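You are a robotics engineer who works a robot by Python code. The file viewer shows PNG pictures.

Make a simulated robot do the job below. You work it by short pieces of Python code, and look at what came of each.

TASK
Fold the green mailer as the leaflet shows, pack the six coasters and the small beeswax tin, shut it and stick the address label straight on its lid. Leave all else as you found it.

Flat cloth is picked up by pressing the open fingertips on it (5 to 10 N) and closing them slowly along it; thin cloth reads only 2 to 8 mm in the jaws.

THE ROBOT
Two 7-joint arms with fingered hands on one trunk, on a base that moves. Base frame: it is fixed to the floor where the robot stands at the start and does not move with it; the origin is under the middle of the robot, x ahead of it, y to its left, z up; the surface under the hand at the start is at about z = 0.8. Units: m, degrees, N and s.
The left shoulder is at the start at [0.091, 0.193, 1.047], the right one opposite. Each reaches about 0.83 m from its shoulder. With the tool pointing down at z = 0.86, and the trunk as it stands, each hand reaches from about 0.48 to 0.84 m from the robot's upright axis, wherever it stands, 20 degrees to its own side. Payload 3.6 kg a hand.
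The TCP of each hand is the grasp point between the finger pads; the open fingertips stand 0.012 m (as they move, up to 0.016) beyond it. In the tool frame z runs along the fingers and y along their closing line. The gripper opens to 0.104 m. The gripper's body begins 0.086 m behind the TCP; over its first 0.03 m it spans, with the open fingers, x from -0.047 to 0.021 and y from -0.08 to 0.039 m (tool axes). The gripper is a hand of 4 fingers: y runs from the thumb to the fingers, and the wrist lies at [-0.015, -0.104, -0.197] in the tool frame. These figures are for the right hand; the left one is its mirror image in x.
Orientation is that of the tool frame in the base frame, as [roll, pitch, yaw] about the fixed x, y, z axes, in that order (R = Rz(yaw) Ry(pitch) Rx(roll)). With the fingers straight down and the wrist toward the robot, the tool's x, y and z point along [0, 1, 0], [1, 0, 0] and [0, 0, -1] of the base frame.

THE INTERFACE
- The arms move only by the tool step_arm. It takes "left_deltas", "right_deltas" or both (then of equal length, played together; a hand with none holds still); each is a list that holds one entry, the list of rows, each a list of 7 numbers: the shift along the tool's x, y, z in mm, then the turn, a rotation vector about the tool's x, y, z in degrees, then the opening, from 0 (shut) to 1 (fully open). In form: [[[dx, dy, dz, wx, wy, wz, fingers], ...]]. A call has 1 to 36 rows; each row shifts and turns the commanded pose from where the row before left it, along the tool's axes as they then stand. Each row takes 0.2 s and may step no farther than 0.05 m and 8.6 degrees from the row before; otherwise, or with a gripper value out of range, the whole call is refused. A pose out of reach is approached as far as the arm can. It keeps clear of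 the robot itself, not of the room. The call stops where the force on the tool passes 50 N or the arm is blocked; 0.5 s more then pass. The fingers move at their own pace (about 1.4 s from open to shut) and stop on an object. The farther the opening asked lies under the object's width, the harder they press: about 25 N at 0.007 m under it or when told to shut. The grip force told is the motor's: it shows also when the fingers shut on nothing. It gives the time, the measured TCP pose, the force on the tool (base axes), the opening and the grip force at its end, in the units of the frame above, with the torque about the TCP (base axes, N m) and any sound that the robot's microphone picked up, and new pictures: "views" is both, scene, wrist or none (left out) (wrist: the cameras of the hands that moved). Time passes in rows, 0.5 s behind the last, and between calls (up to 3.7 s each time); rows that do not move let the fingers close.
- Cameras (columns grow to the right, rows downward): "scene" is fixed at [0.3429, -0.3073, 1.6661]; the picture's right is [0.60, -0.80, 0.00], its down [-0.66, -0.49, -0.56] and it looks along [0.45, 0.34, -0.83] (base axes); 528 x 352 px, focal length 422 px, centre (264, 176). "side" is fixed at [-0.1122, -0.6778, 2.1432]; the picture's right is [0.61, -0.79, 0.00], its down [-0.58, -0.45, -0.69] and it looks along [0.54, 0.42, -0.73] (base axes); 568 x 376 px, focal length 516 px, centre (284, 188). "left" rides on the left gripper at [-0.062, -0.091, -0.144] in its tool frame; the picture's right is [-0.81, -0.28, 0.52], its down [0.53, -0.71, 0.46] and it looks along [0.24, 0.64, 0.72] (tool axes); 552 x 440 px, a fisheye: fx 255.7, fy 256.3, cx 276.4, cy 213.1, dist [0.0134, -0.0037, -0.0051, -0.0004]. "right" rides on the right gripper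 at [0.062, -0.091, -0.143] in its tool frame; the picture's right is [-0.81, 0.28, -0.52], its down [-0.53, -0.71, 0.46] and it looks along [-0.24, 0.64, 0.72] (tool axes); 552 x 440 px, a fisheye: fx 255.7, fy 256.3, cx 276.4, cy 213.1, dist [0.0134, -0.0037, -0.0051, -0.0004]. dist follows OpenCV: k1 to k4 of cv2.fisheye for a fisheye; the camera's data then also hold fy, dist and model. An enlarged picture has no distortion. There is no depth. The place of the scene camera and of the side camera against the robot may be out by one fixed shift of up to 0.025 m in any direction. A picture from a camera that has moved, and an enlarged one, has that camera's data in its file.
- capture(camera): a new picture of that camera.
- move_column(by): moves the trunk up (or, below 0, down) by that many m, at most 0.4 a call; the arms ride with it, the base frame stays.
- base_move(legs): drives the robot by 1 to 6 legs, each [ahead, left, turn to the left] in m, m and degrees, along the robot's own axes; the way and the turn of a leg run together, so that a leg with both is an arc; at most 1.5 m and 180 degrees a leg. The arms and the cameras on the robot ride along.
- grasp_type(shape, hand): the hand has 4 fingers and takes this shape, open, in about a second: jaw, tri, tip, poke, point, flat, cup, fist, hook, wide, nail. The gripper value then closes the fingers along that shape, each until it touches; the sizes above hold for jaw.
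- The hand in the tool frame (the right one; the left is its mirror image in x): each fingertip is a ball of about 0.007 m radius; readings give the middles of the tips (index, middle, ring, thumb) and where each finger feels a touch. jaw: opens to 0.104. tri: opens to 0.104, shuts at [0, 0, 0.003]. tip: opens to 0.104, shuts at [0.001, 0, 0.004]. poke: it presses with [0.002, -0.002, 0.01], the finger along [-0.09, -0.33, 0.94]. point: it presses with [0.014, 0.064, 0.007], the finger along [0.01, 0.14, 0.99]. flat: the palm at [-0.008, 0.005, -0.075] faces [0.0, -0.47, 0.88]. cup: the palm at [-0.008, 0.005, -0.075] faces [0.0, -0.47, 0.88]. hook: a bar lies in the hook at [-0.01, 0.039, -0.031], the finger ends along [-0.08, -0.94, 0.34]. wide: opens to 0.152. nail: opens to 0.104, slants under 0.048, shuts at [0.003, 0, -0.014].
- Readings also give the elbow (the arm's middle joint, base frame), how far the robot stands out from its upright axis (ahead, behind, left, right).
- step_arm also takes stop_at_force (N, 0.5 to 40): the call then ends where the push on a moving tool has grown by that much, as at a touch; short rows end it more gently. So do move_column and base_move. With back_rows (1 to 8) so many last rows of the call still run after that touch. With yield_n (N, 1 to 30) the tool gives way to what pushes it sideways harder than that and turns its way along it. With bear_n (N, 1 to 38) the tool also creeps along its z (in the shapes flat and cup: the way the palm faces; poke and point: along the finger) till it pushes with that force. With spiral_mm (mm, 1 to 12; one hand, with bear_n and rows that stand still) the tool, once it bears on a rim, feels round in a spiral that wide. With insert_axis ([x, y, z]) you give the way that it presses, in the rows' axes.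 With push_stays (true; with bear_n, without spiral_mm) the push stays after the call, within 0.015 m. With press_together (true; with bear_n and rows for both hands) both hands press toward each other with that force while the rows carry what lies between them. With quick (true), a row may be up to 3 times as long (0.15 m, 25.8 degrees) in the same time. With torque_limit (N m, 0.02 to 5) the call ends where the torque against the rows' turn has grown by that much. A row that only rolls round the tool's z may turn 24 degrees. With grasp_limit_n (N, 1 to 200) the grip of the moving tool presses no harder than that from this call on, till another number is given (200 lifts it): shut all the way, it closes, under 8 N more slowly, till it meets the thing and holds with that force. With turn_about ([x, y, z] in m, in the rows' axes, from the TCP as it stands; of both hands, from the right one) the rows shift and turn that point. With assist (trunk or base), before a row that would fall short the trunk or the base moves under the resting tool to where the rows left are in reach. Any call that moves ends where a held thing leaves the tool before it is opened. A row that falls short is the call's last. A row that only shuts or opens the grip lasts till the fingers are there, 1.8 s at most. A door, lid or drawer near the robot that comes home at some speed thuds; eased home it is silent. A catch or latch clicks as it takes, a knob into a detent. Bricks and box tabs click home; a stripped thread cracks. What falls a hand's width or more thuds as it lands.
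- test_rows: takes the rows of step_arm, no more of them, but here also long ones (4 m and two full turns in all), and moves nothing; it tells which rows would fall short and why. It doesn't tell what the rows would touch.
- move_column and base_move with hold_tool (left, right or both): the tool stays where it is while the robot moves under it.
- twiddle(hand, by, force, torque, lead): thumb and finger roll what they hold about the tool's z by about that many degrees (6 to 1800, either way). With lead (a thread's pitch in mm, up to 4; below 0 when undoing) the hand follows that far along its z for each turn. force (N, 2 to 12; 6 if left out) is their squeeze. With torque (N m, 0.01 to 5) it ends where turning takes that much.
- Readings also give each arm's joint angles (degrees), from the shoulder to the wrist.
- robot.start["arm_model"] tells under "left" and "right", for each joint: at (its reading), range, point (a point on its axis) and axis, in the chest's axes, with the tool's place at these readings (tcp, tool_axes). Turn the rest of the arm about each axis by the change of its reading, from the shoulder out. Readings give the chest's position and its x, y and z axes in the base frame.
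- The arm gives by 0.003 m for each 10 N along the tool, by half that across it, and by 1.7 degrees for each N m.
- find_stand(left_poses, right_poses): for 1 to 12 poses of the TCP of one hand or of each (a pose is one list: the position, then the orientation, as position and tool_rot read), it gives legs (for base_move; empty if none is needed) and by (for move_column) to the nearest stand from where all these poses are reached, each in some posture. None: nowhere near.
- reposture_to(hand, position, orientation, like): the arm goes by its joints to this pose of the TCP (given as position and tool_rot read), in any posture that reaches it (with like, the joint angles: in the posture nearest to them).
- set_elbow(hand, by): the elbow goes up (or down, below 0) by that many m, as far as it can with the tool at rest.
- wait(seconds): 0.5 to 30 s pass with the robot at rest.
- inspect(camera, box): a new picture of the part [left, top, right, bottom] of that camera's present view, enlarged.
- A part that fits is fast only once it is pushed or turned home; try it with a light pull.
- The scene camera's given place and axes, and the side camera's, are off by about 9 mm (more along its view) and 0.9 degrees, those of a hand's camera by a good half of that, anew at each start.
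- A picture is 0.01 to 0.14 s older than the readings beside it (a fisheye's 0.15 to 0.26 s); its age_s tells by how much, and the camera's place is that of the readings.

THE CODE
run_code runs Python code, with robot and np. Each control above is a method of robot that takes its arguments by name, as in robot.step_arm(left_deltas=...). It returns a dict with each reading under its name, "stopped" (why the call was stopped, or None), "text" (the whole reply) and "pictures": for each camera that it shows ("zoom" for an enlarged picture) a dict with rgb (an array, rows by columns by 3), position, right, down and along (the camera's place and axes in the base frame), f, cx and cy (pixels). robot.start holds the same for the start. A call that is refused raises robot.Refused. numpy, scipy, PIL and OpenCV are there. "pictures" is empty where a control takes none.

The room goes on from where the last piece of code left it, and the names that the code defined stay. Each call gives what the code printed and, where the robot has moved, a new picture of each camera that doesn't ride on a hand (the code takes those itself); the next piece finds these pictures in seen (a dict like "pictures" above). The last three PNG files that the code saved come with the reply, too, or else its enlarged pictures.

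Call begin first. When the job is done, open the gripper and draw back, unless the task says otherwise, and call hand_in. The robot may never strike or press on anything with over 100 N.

Request:
begin()

```text
The code runs in /workdir/runs/start0.
time: 0.0
left_position: [0.4423, 0.2158, 1.0887]
left_tool_rot: [180.0, 0.0, 90.0]
left_wrist_force: [-0.6, 0.1, -0.6]
left_ft_torque: [0.02, 0.0, 0.02]
left_gripper_width: 0.1039
left_finger_force: 0.0
left_shape: jaw
left_fingertips: [[-0.0061, 0.0585, 0.0035], [0.0114, 0.0593, 0.0039], [0.028, 0.0603, 0.0006], [0.0003, -0.0595, 0.0017]]
left_joint angles: [132.7, 55.5, -44.8, 121.2, 85.5, -115.2, 58.1]
left_elbow: [0.2818, 0.438, 1.0918]
right_position: [0.5116, -0.1405, 1.0314]
right_tool_rot: [-180.0, 0.0, 90.0]
right_wrist_force: [-0.1, -0.5, 0.0]
right_ft_torque: [-0.02, 0.0, 0.02]
right_gripper_width: 0.1035
right_finger_force: 0.0
right_shape: jaw
right_fingertips: [[0.0059, 0.0584, 0.003], [-0.0113, 0.0591, 0.0041], [-0.0285, 0.059, 0.0004], [0.0001, -0.0594, 0.0019]]
right_joint angles: [120.6, 38.5, -46.1, 116.3, 65.7, -115.2, 59.7]
right_elbow: [0.3488, -0.3696, 1.0447]
trunk travel left (down, up): [-0.275, 0.261]
robot x, y, heading: [-0.0005, 0.0, -0.1]
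stands out: [0.588, 0.288, 0.515, 0.446]
chest position: [0.0758, 0.0007, 1.0575]
chest axes: [[0.8142, 0.0, -0.5806], [0.0, 1.0, 0.0], [0.5806, 0.0, 0.8142]]
at 0 s; pictures: scene, side
```

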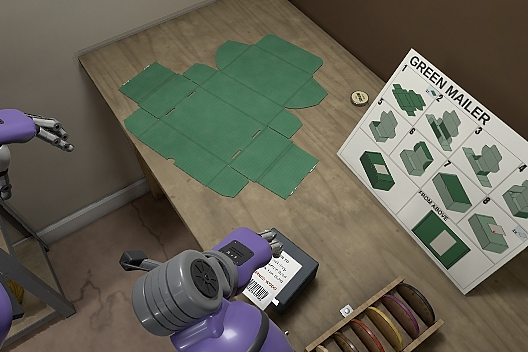

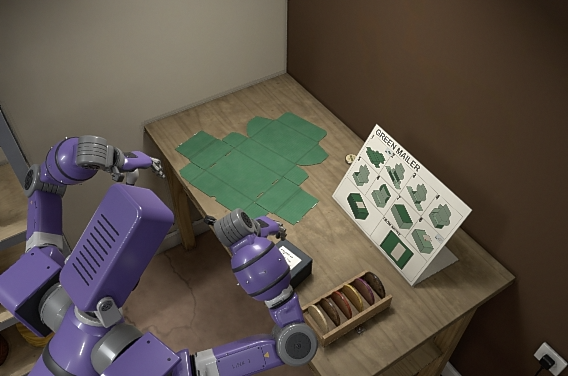

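```python
import time
from PIL import Image
print(robot.start.keys())
print(robot.start['arm_model'])
def save(p, name, k=1):
    im=Image.fromarray(p['rgb'])
    if k!=1: im=im.resize((im.width*k, im.height*k), Image.LANCZOS)
    im.save(name)
r=robot.inspect(camera='scene', box=[335,45,528,300])
z=r['pictures']['zoom']; print({k:v for k,v in z.items() if k!='rgb'}, z['rgb'].shape); save(z,'a.png')
r=robot.inspect(camera='side', box=[325,118,480,295]); save(r['pictures']['zoom'],'b.png')
r=robot.inspect(camera='scene', box=[105,25,345,210]); save(r['pictures']['zoom'],'c.png')
```

```text
dict_keys(['stopped', 'text', 'time', 'left_position', 'left_tool_rot', 'left_wrist_force', 'left_ft_torque', 'left_gripper_width', 'left_finger_force', 'left_shape', 'left_fingertips', 'left_joint angles', 'left_elbow', 'right_position', 'right_tool_rot', 'right_wrist_force', 'right_ft_torque', 'right_gripper_width', 'right_finger_force', 'right_shape', 'right_fingertips', 'right_joint angles', 'right_elbow', 'trunk travel left (down, up)', 'robot x, y, heading', 'stands out', 'chest position', 'chest axes', 'pictures', 'arm_model'])
{'left': {'at': [132.71, 55.5, -44.84, 121.21, 85.48, -115.17, 58.14], 'range': [[-66.0, 170.0], [-23.0, 147.0], [-147.0, 147.0], [2.0, 144.0], [-164.0, 164.0], [-115.0, 115.0], [-172.0, 172.0]], 'point': [[0.02, 0.1246, 0.0], [0.02, 0.1926, 0.0], [0.059, 0.2697, 0.036], [0.1483, 0.4381, 0.1466], [0.1338, 0.3817, 0.2238], [0.0825, 0.2312, 0.3381], [0.1349, 0.2312, 0.3215]], 'axis': [[0.0, -1.0, 0.0], [-0.6782, 0.0, 0.7348], [-0.4163, -0.8241, -0.3842], [0.9076, -0.4016, -0.1219], [0.2617, 0.7687, -0.5836], [-0.2556, -0.5279, -0.8099], [-0.9536, 0.0, 0.3009]], 'slides': [False, False, False, False, False, False, False], 'tcp': [0.282, 0.2162, 0.2381], 'tool_axes':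 [[0.0, 1.0, -0.0001], [0.8143, 0.0001, 0.5805], [0.5805, -0.0001, -0.8143]]}, 'right': {'at': [120.58, 38.55, -46.09, 116.26, 65.69, -115.17, 59.66], 'range': [[-66.0, 170.0], [-23.0, 147.0], [-147.0, 147.0], [2.0, 144.0], [-164.0, 164.0], [-115.0, 115.0], [-172.0, 172.0]], 'point': [[0.02, -0.1246, 0.0], [0.02, -0.1926, 0.0], [0.083, -0.2509, 0.0372], [0.2311, -0.3706, 0.1482], [0.2244, -0.3077, 0.2212], [0.172, -0.1547, 0.3317], [0.2245, -0.1547, 0.3152]], 'axis': [[0.0, -1.0, 0.0], [0.5087, 0.0, -0.8609], [0.6733, -0.6232, 0.3979], [-0.7386, -0.5423, 0.4004], [-0.2677, 0.7811, 0.5642], [0.2599, -0.5053, 0.8229], [0.9536, -0.0001, -0.3012]], 'slides': [False, False, False, False, False, False, False], 'tcp': [0.3715, -0.1397, 0.2317], 'tool_axes': [[0.0001, 1.0, 0.0001], [0.8144, -0.0002, 0.5803], [0.5803, 0.0, -0.8144]]}}
{'position': array([ 0.3429, -0.3073,  1.6661]), 'right': array([ 0.597 , -0.8022,  0.    ]), 'down': array([-0.6634, -0.4937, -0.5623]), 'along': array([ 0.4511,  0.3357, -0.8269]), 'f': 582.6, 'cx': 163.6, 'cy': 180.8, 'age_s': 0.07} (352, 528, 3)
at 0 s; pictures: a.png, b.png, c.png
```

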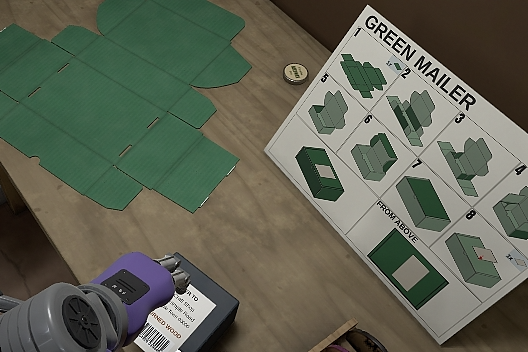

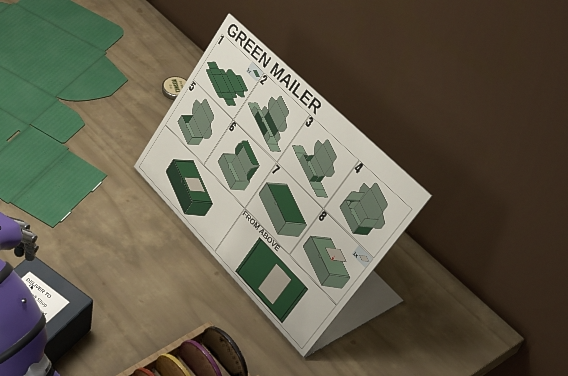

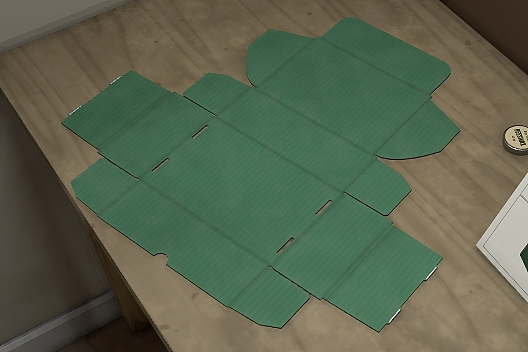

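```python
import cv2
def zoom(cam, box):
    return robot.inspect(camera=cam, box=list(box))['pictures']['zoom']
def ray(p,u,v):
    d=np.array(p['along'])+np.array(p['right'])*(u-p['cx'])/p['f']+np.array(p['down'])*(v-p['cy'])/p['f']
    return np.array(p['position']), d/np.linalg.norm(d)
def onz(p,u,v,z):
    o,d=ray(p,u,v); return o+d*(z-o[2])/d[2]
def proj(p,X):
    X=np.asarray(X,float); d=X-np.array(p['position'])
    zc=d@np.array(p['along'])
    return np.stack([p['cx']+p['f']*(d@np.array(p['right']))/zc, p['cy']+p['f']*(d@np.array(p['down']))/zc],-1)
save(zoom('scene',[375,65,465,125]),'a.png',2)
save(zoom('scene',[410,105,500,165]),'b.png',2)
save(zoom('scene',[445,135,528,195]),'c.png',2)
```

```text
at 0 s; pictures: a.png, b.png, c.png
```

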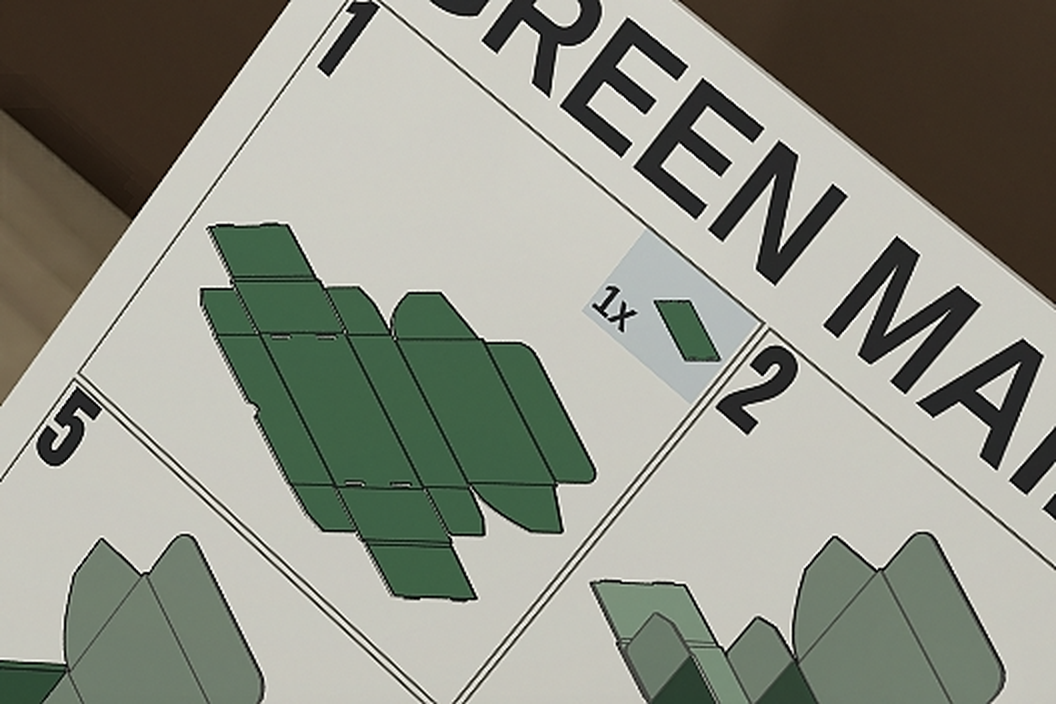

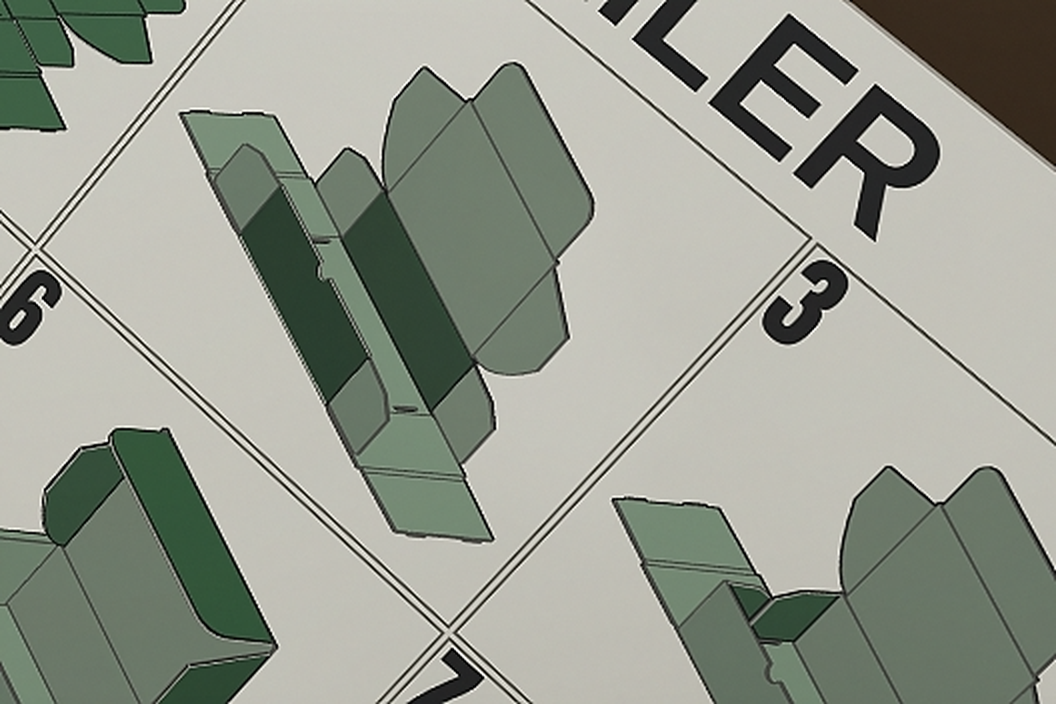

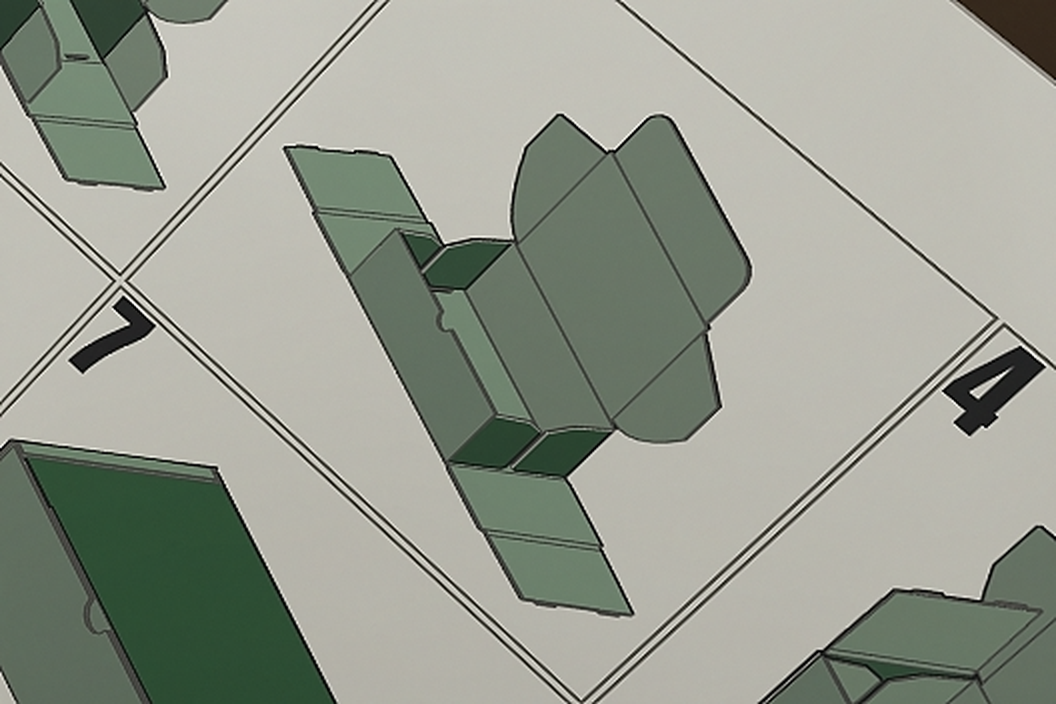

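```python
def mosaic(cam, full, box, k=6):
    # returns image of the box enlarged k times
    H,W=full['rgb'].shape[:2]
    l,t,r_,b=box
    out=np.zeros(((b-t)*k,(r_-l)*k,3),np.uint8)
    tw,th=W/k,H/k
    for x in np.arange(l,r_,tw-2):
        for y in np.arange(t,b,th-2):
            x0=min(x,W-tw); y0=min(y,H-th)
            z=zoom(cam,[x0,y0,x0+tw,y0+th])
            s=z['f']/full['f']
            # zoom px = cxz + s*(u-cx)
            M=np.array([[s/k,0,z['cx']+s*(l-full['cx'])],[0,s/k,z['cy']+s*(t-full['cy'])]])
            im=cv2.warpAffine(z['rgb'],M,(out.shape[1],out.shape[0]),flags=cv2.INTER_LINEAR|cv2.WARP_INVERSE_MAP)
            m=cv2.warpAffine(np.ones(z['rgb'].shape[:2],np.uint8)*255,M,(out.shape[1],out.shape[0]),flags=cv2.INTER_LINEAR|cv2.WARP_INVERSE_MAP)==255
            out[m]=im[m]
    p=dict(full); p['rgb']=out; p['f']=full['f']*k; p['cx']=(full['cx']-l)*k; p['cy']=(full['cy']-t)*k
    return p
S0=robot.start['pictures']['scene']; D0=robot.start['pictures']['side']
m=mosaic('side',D0,[325,118,480,295])
save(m,'a.png')
src=np.float32([[376,124],[472,208],[411,285],[332,196]]); src=(src-[325,118])*6
dst=np.float32([[0,0],[1400,0],[1400,1000],[0,1000]])
Hm=cv2.getPerspectiveTransform(np.float32(src),dst)
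Image.fromarray(cv2.warpPerspective(m['rgb'],Hm,(1400,1000),flags=cv2.INTER_CUBIC)).save('b.png')
m2=mosaic('scene',S0,[330,40,528,300])
save(m2,'c.png')
print(robot.wait(seconds=0.5)['time'])
```

```text
0.5
at 1 s; pictures: scene, side, a.png, b.png, c.png
```

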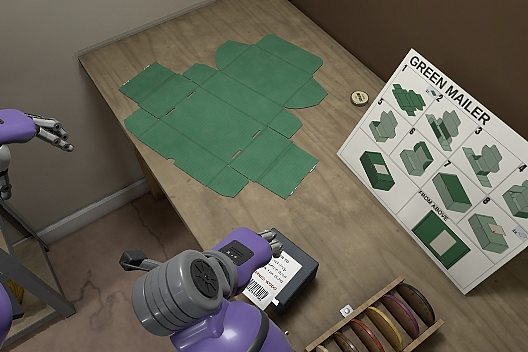

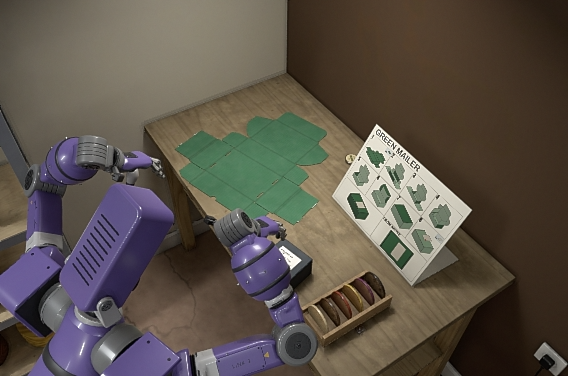

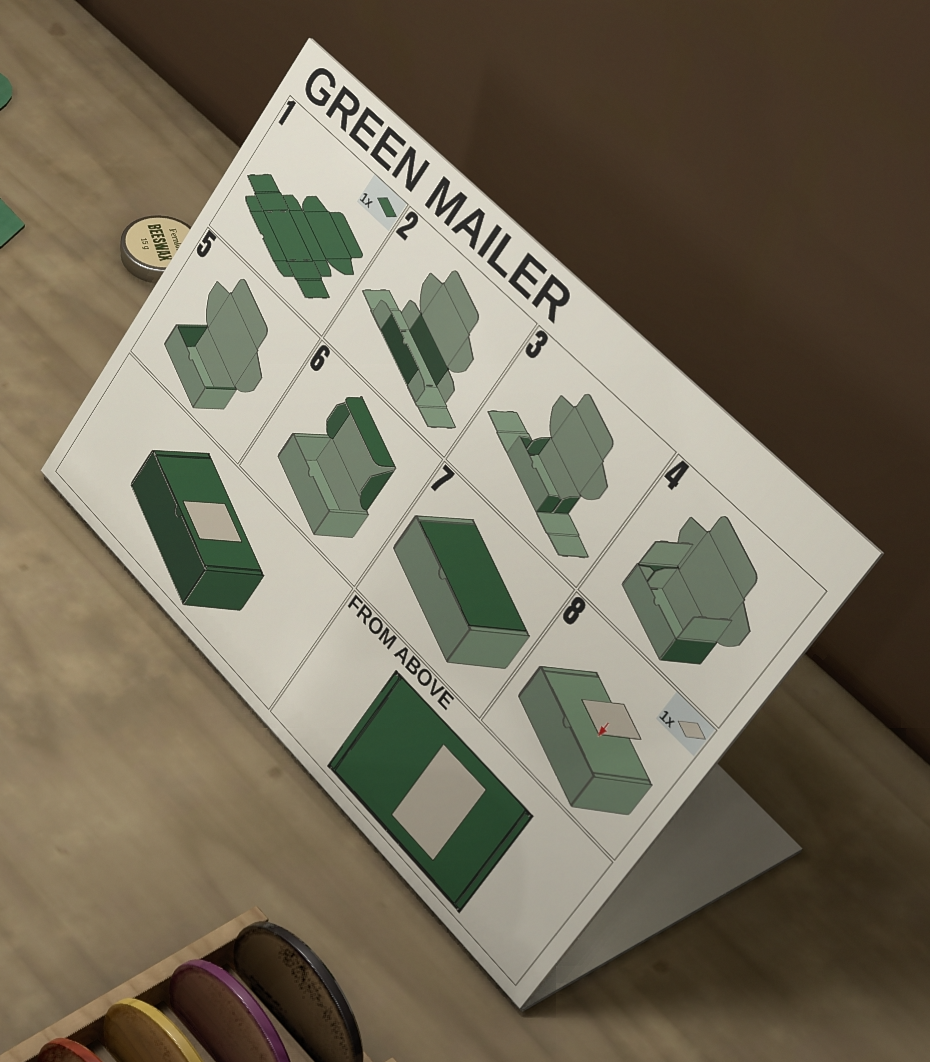

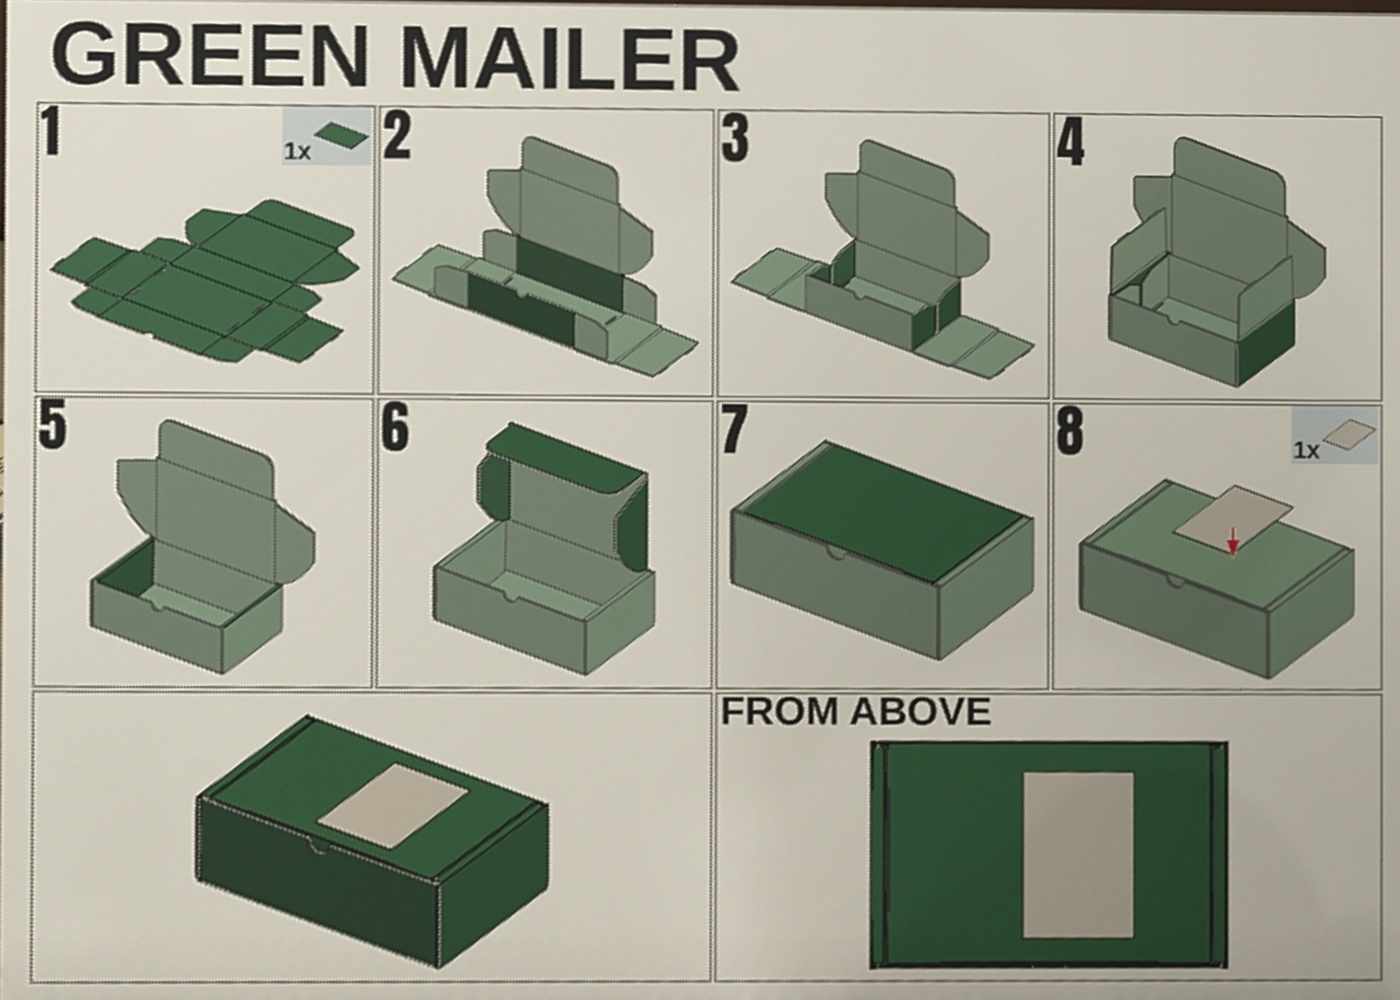

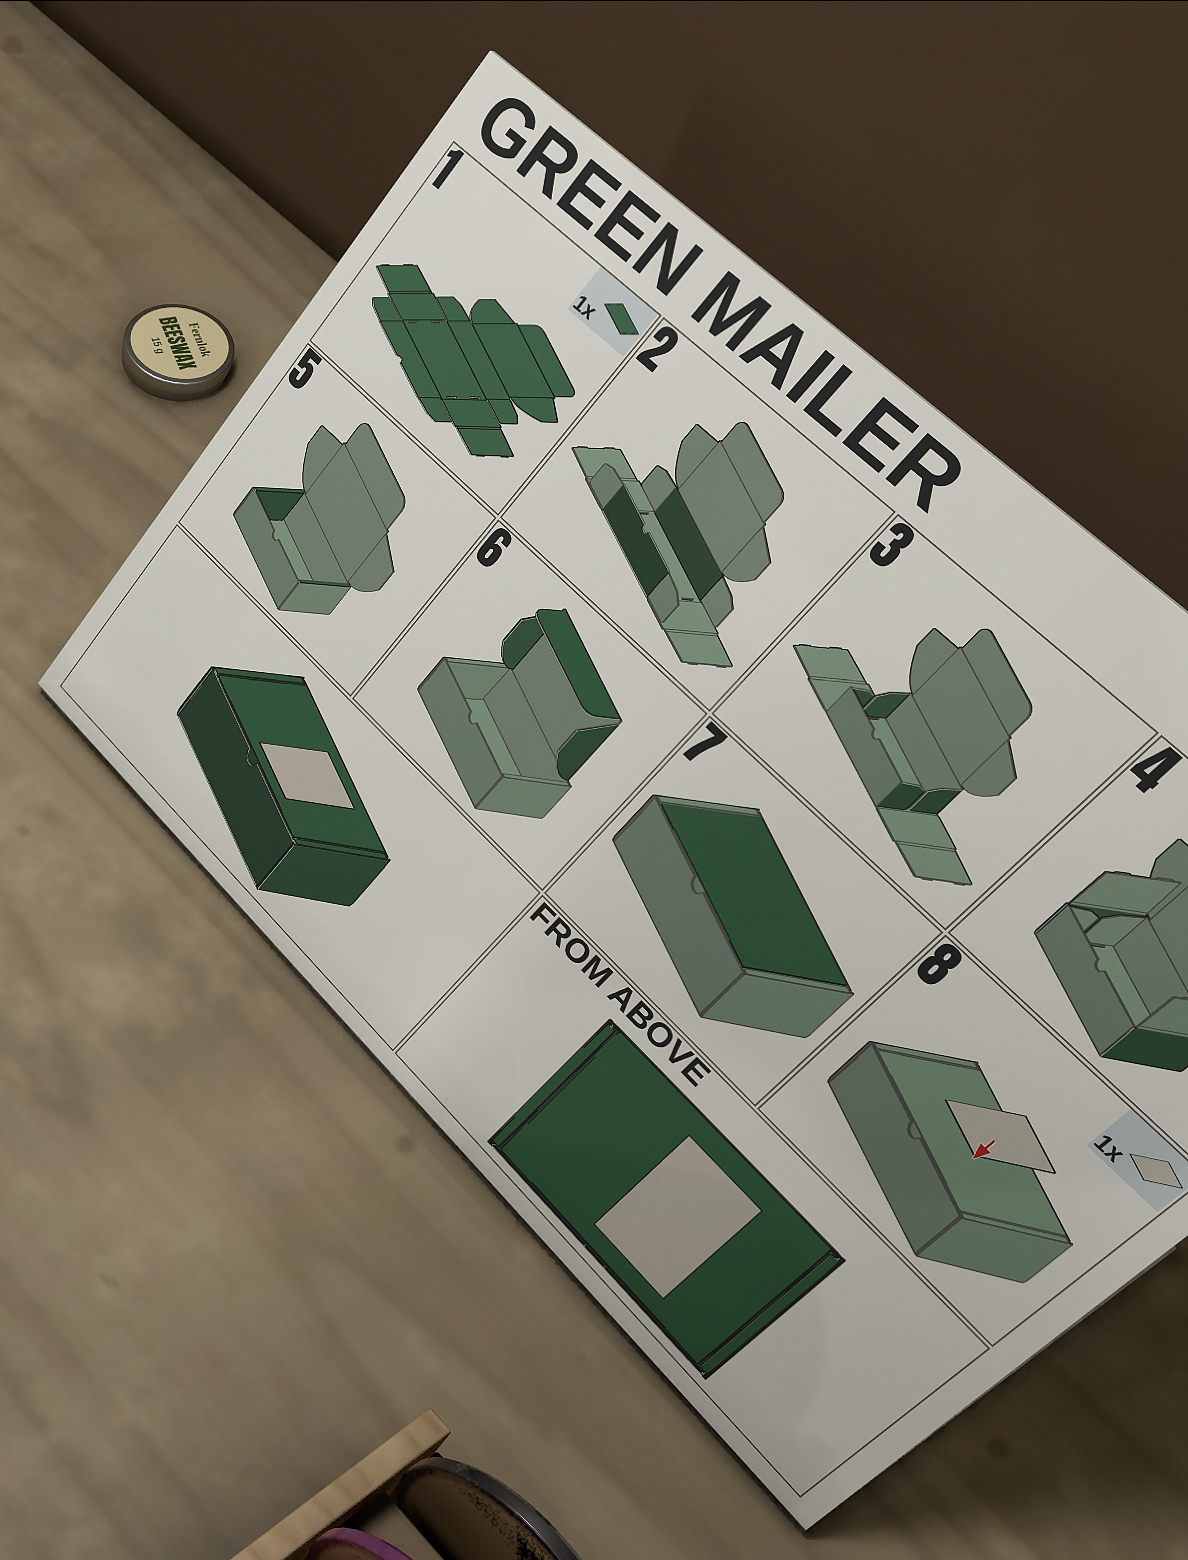

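```python
def topdown(p,z,x0,x1,y0,y1,res=0.0006,grid=0.05):
    xs=np.arange(x1,x0,-res); ys=np.arange(y1,y0,-res)
    Y,X=np.meshgrid(ys,xs)
    uv=proj(p,np.stack([X,Y,np.full_like(X,z)],-1)).astype(np.float32)
    im=cv2.remap(p['rgb'],uv[...,0],uv[...,1],cv2.INTER_CUBIC)
    if grid:
        for x in np.arange(np.ceil(x0/grid)*grid,x1,grid):
            r=int(round((x1-x)/res)); cv2.putText(im,'%.2f'%x,(0,r),0,0.4,(255,255,0),1)
            for y in np.arange(np.ceil(y0/grid)*grid,y1,grid):
                c=int(round((y1-y)/res)); cv2.drawMarker(im,(c,r),(255,255,0),cv2.MARKER_CROSS,6,1)
        for y in np.arange(np.ceil(y0/grid)*grid,y1,grid):
            c=int(round((y1-y)/res)); cv2.putText(im,'%.2f'%y,(c-15,12),0,0.4,(255,255,0),1)
    return im
MS=mosaic('scene',S0,[70,0,450,352]); MD=mosaic('side',D0,[140,70,520,376])
Image.fromarray(topdown(MS,0.8,0.35,1.15,-0.6,0.75,0.001)).save('a.png')
Image.fromarray(topdown(MD,0.8,0.35,1.15,-0.7,0.75,0.001)).save('b.png')
```

```text
at 1 s; pictures: a.png, b.png
```

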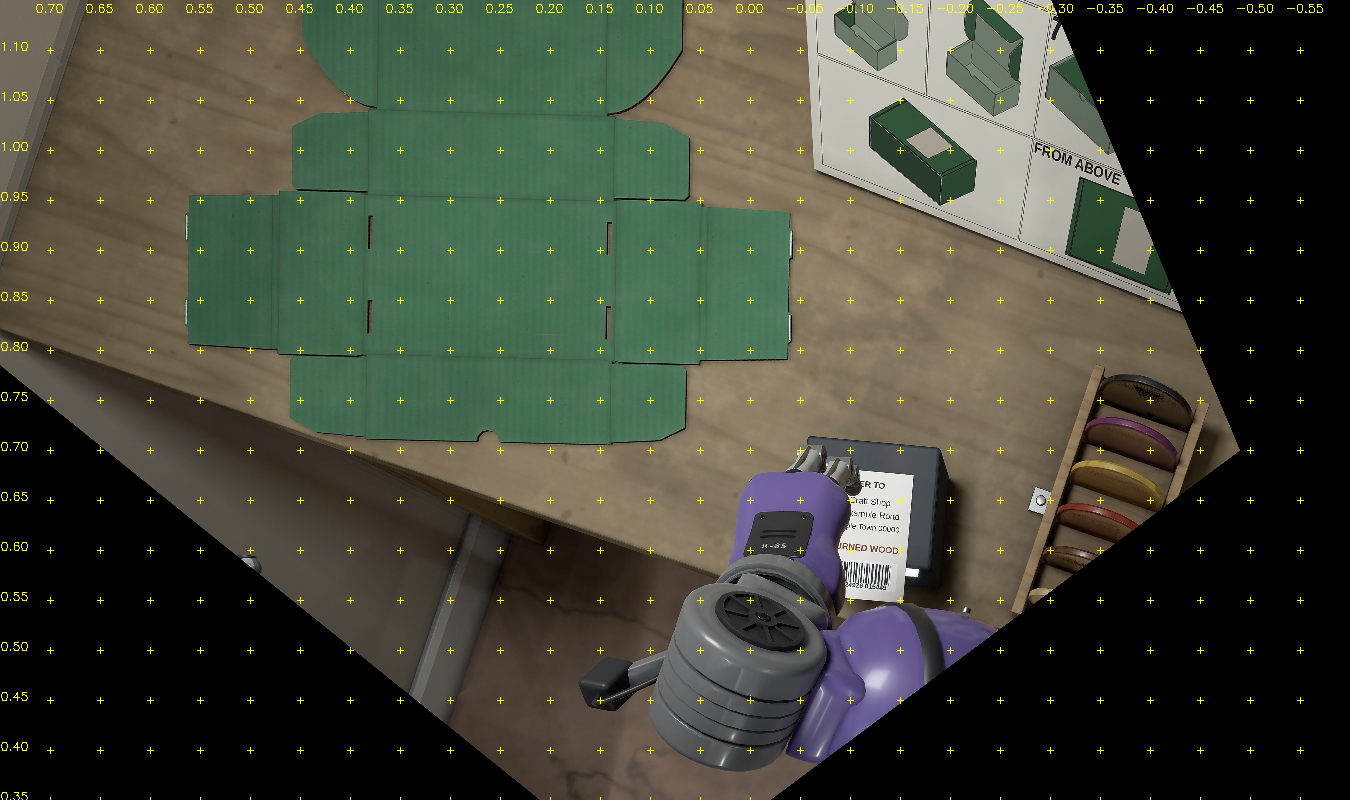

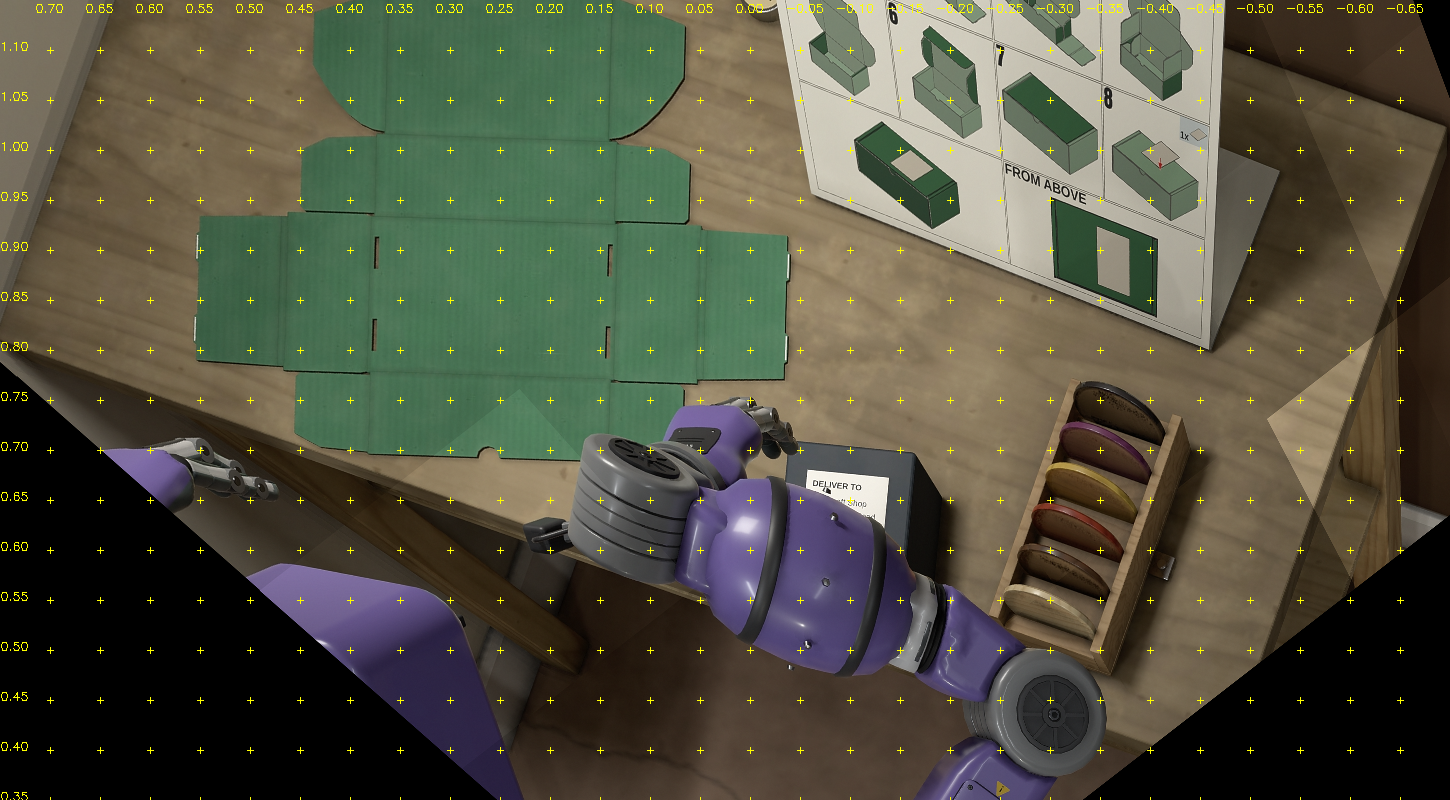

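```python
Image.fromarray(topdown(MS,0.8,0.6,1.5,-0.2,0.75,0.0008)).save('a.png')
r=robot.capture(camera='left'); pl=r['pictures']['left']; save(pl,'b.png',2); print({k:v for k,v in pl.items() if k!='rgb'})
r=robot.capture(camera='right'); pr=r['pictures']['right']; save(pr,'c.png',2); print(r['text'])
```

```text
{'position': array([0.3499, 0.1532, 1.2335]), 'right': array([-0.2748, -0.8099, -0.5182]), 'down': array([-0.7127,  0.5334, -0.4557]), 'along': array([ 0.6455,  0.244 , -0.7238]), 'f': 255.7, 'cx': 276.4, 'cy': 213.1, 'fy': 256.3, 'dist': array([ 0.0134, -0.0037, -0.0051, -0.0004]), 'model': 'fisheye', 'age_s': 0.22}
taken
at 1 s; pictures: a.png, b.png, c.png
```

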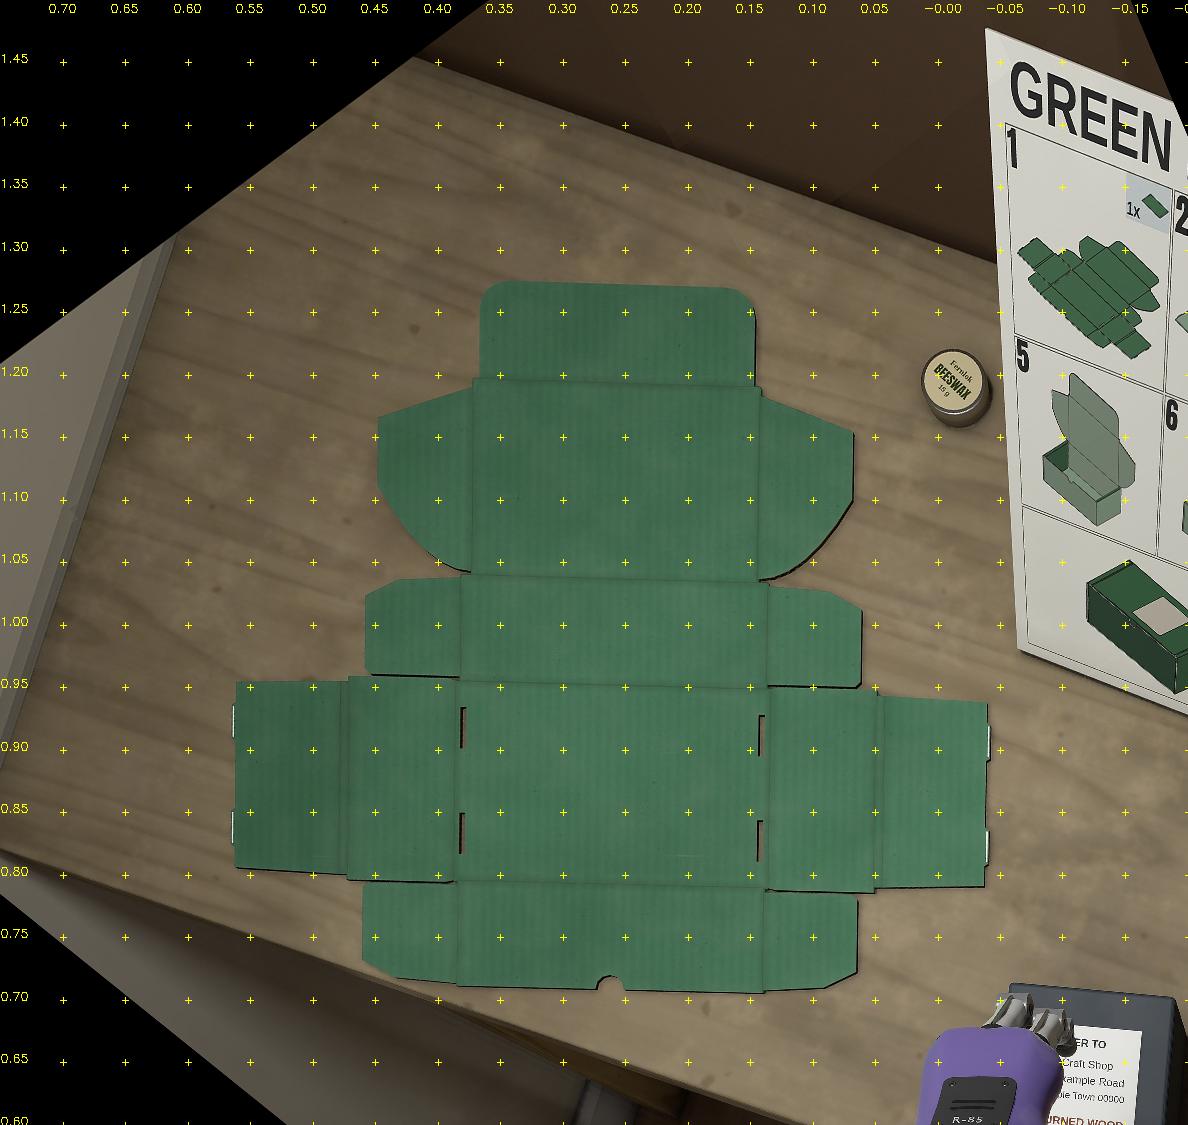

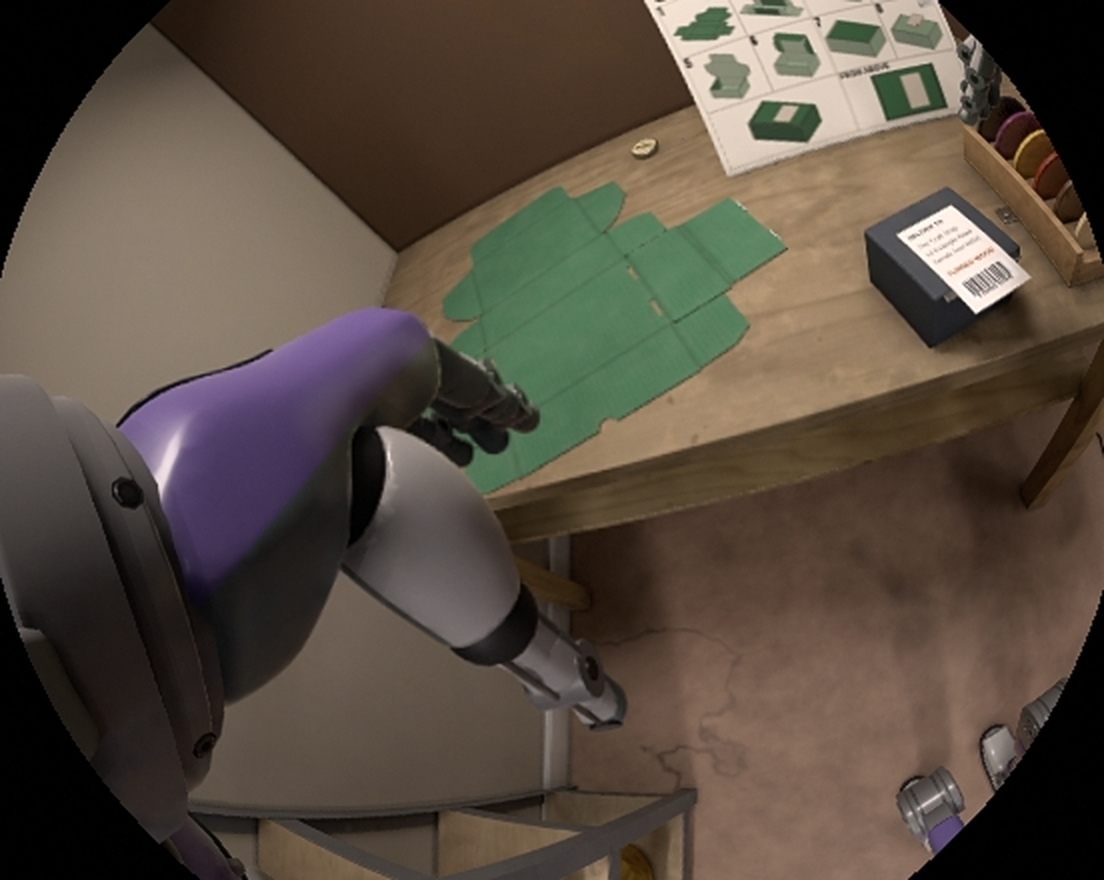

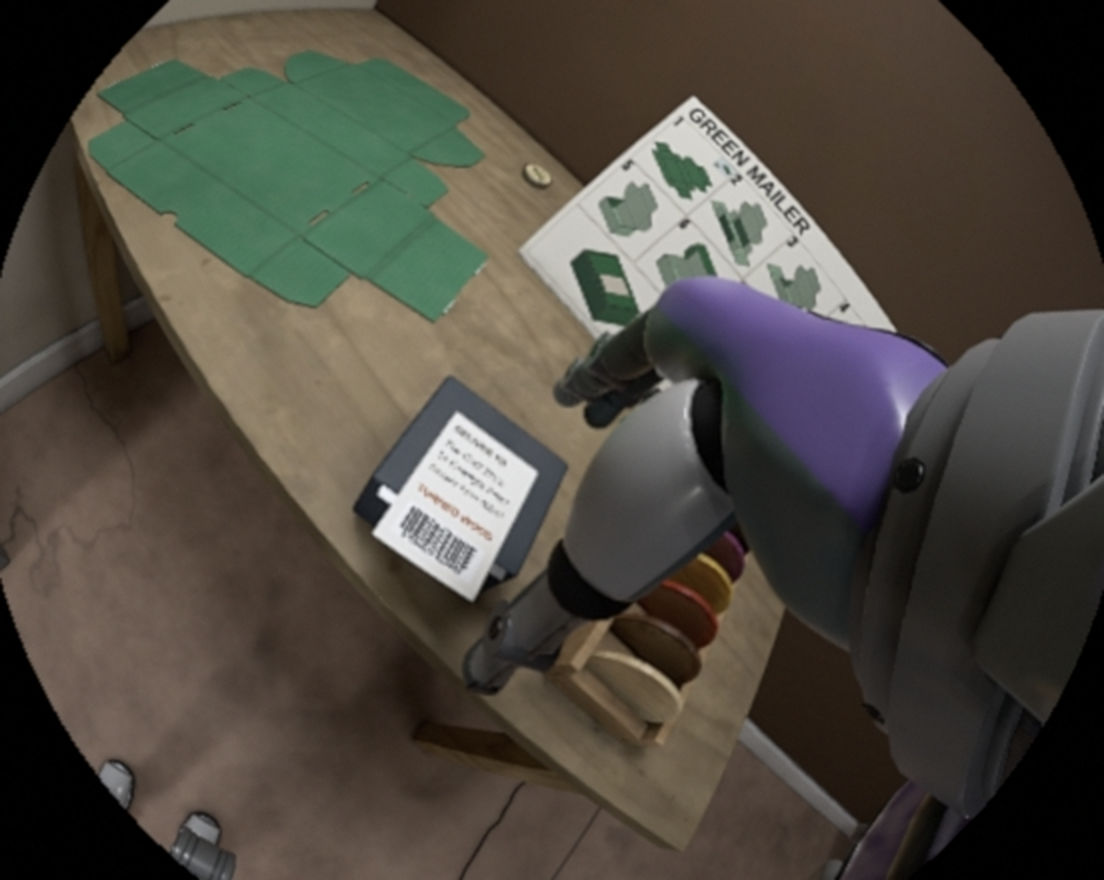

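```python
from scipy.spatial.transform import Rotation as Rot, Slerp
np.set_printoptions(precision=4,suppress=True,linewidth=160)
def ray(p,u,v):
    if p.get('model')=='fisheye':
        a=(u-p['cx'])/p['f']; b=(v-p['cy'])/p['fy']; td=np.hypot(a,b); th=td; k=p['dist']
        for _ in range(20): th=td/(1+k[0]*th**2+k[1]*th**4+k[2]*th**6+k[3]*th**8)
        s=np.sin(th)/max(td,1e-9); c=np.array([a*s,b*s,np.cos(th)])
    else: c=np.array([(u-p['cx'])/p['f'],(v-p['cy'])/p['f'],1])
    d=np.array(p['right'])*c[0]+np.array(p['down'])*c[1]+np.array(p['along'])*c[2]
    return np.array(p['position']), d/np.linalg.norm(d)
def proj(p,X):
    X=np.asarray(X,float); d=X-np.array(p['position'])
    x=d@np.array(p['right']); y=d@np.array(p['down']); z=d@np.array(p['along'])
    if p.get('model')=='fisheye':
        r=np.hypot(x,y); th=np.arctan2(r,z); k=p['dist']
        td=th*(1+k[0]*th**2+k[1]*th**4+k[2]*th**6+k[3]*th**8)
        return np.stack([p['cx']+p['f']*td*x/np.maximum(r,1e-9),p['cy']+p['fy']*td*y/np.maximum(r,1e-9)],-1)
    z=np.maximum(z,1e-4)
    return np.stack([p['cx']+p['f']*x/z,p['cy']+p['f']*y/z],-1)
def tri(obs):
    A=np.zeros((3,3)); b=np.zeros(3); rs=[]
    for p,u,v in obs:
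        o,d=ray(p,u,v); M=np.eye(3)-np.outer(d,d); A+=M; b+=M@o; rs.append((o,M))
    X=np.linalg.solve(A,b); return X,[round(float(np.linalg.norm(M@(X-o))),4) for o,M in rs]
ang=np.radians(-18.8); nU=np.array([np.cos(ang),np.sin(ang),0]); nV=np.array([-np.sin(ang),np.cos(ang),0])
def uvz(X): return np.array([X@nU,X@nV,X[2]])
print('shelf foot',onz(S0,75,312,0),uvz(onz(S0,75,312,0)))
print('shelf foot L',onz(pl,695/2,790/2,0),uvz(onz(pl,695/2,790/2,0)))
print('table FL',tri([(S0,79,58),(D0,145,126)]))
for nm,p,u,v in [('FL',D0,145,126),('BL',D0,287,73),('BR',D0,515,279),('fe',S0,205,250),('FR',pr,685/2,848/2)]:
    print(nm,onz(p,u,v,0.8),uvz(onz(p,u,v,0.8)))
save(zoom('side',[0,60,200,376]),'a.png',2)
save(zoom('left',[330,60,552,200]),'b.png',2)
save(zoom('right',[150,160,330,320]),'c.png',2)
```

```text
shelf foot [0.2934 0.5783 0.    ] [0.0914 0.642  0.    ]
shelf foot L [0.2764 0.564  0.    ] [0.0799 0.623  0.    ]
table FL (array([0.8327, 0.7754, 0.7811]), [0.0059, 0.0059])
FL [0.8136 0.7483 0.8   ] [0.529  0.9705 0.8   ]
BL [1.4574 0.5226 0.8   ] [1.2112 0.9644 0.8   ]
BR [ 1.0172 -0.697   0.8   ] [ 1.1876 -0.332   0.8   ]
fe [0.5781 0.0308 0.8   ] [0.5374 0.2155 0.8   ]
FR [ 0.403  -0.4737  0.8   ] [ 0.5341 -0.3185  0.8   ]
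at 1 s; pictures: a.png, b.png, c.png
```

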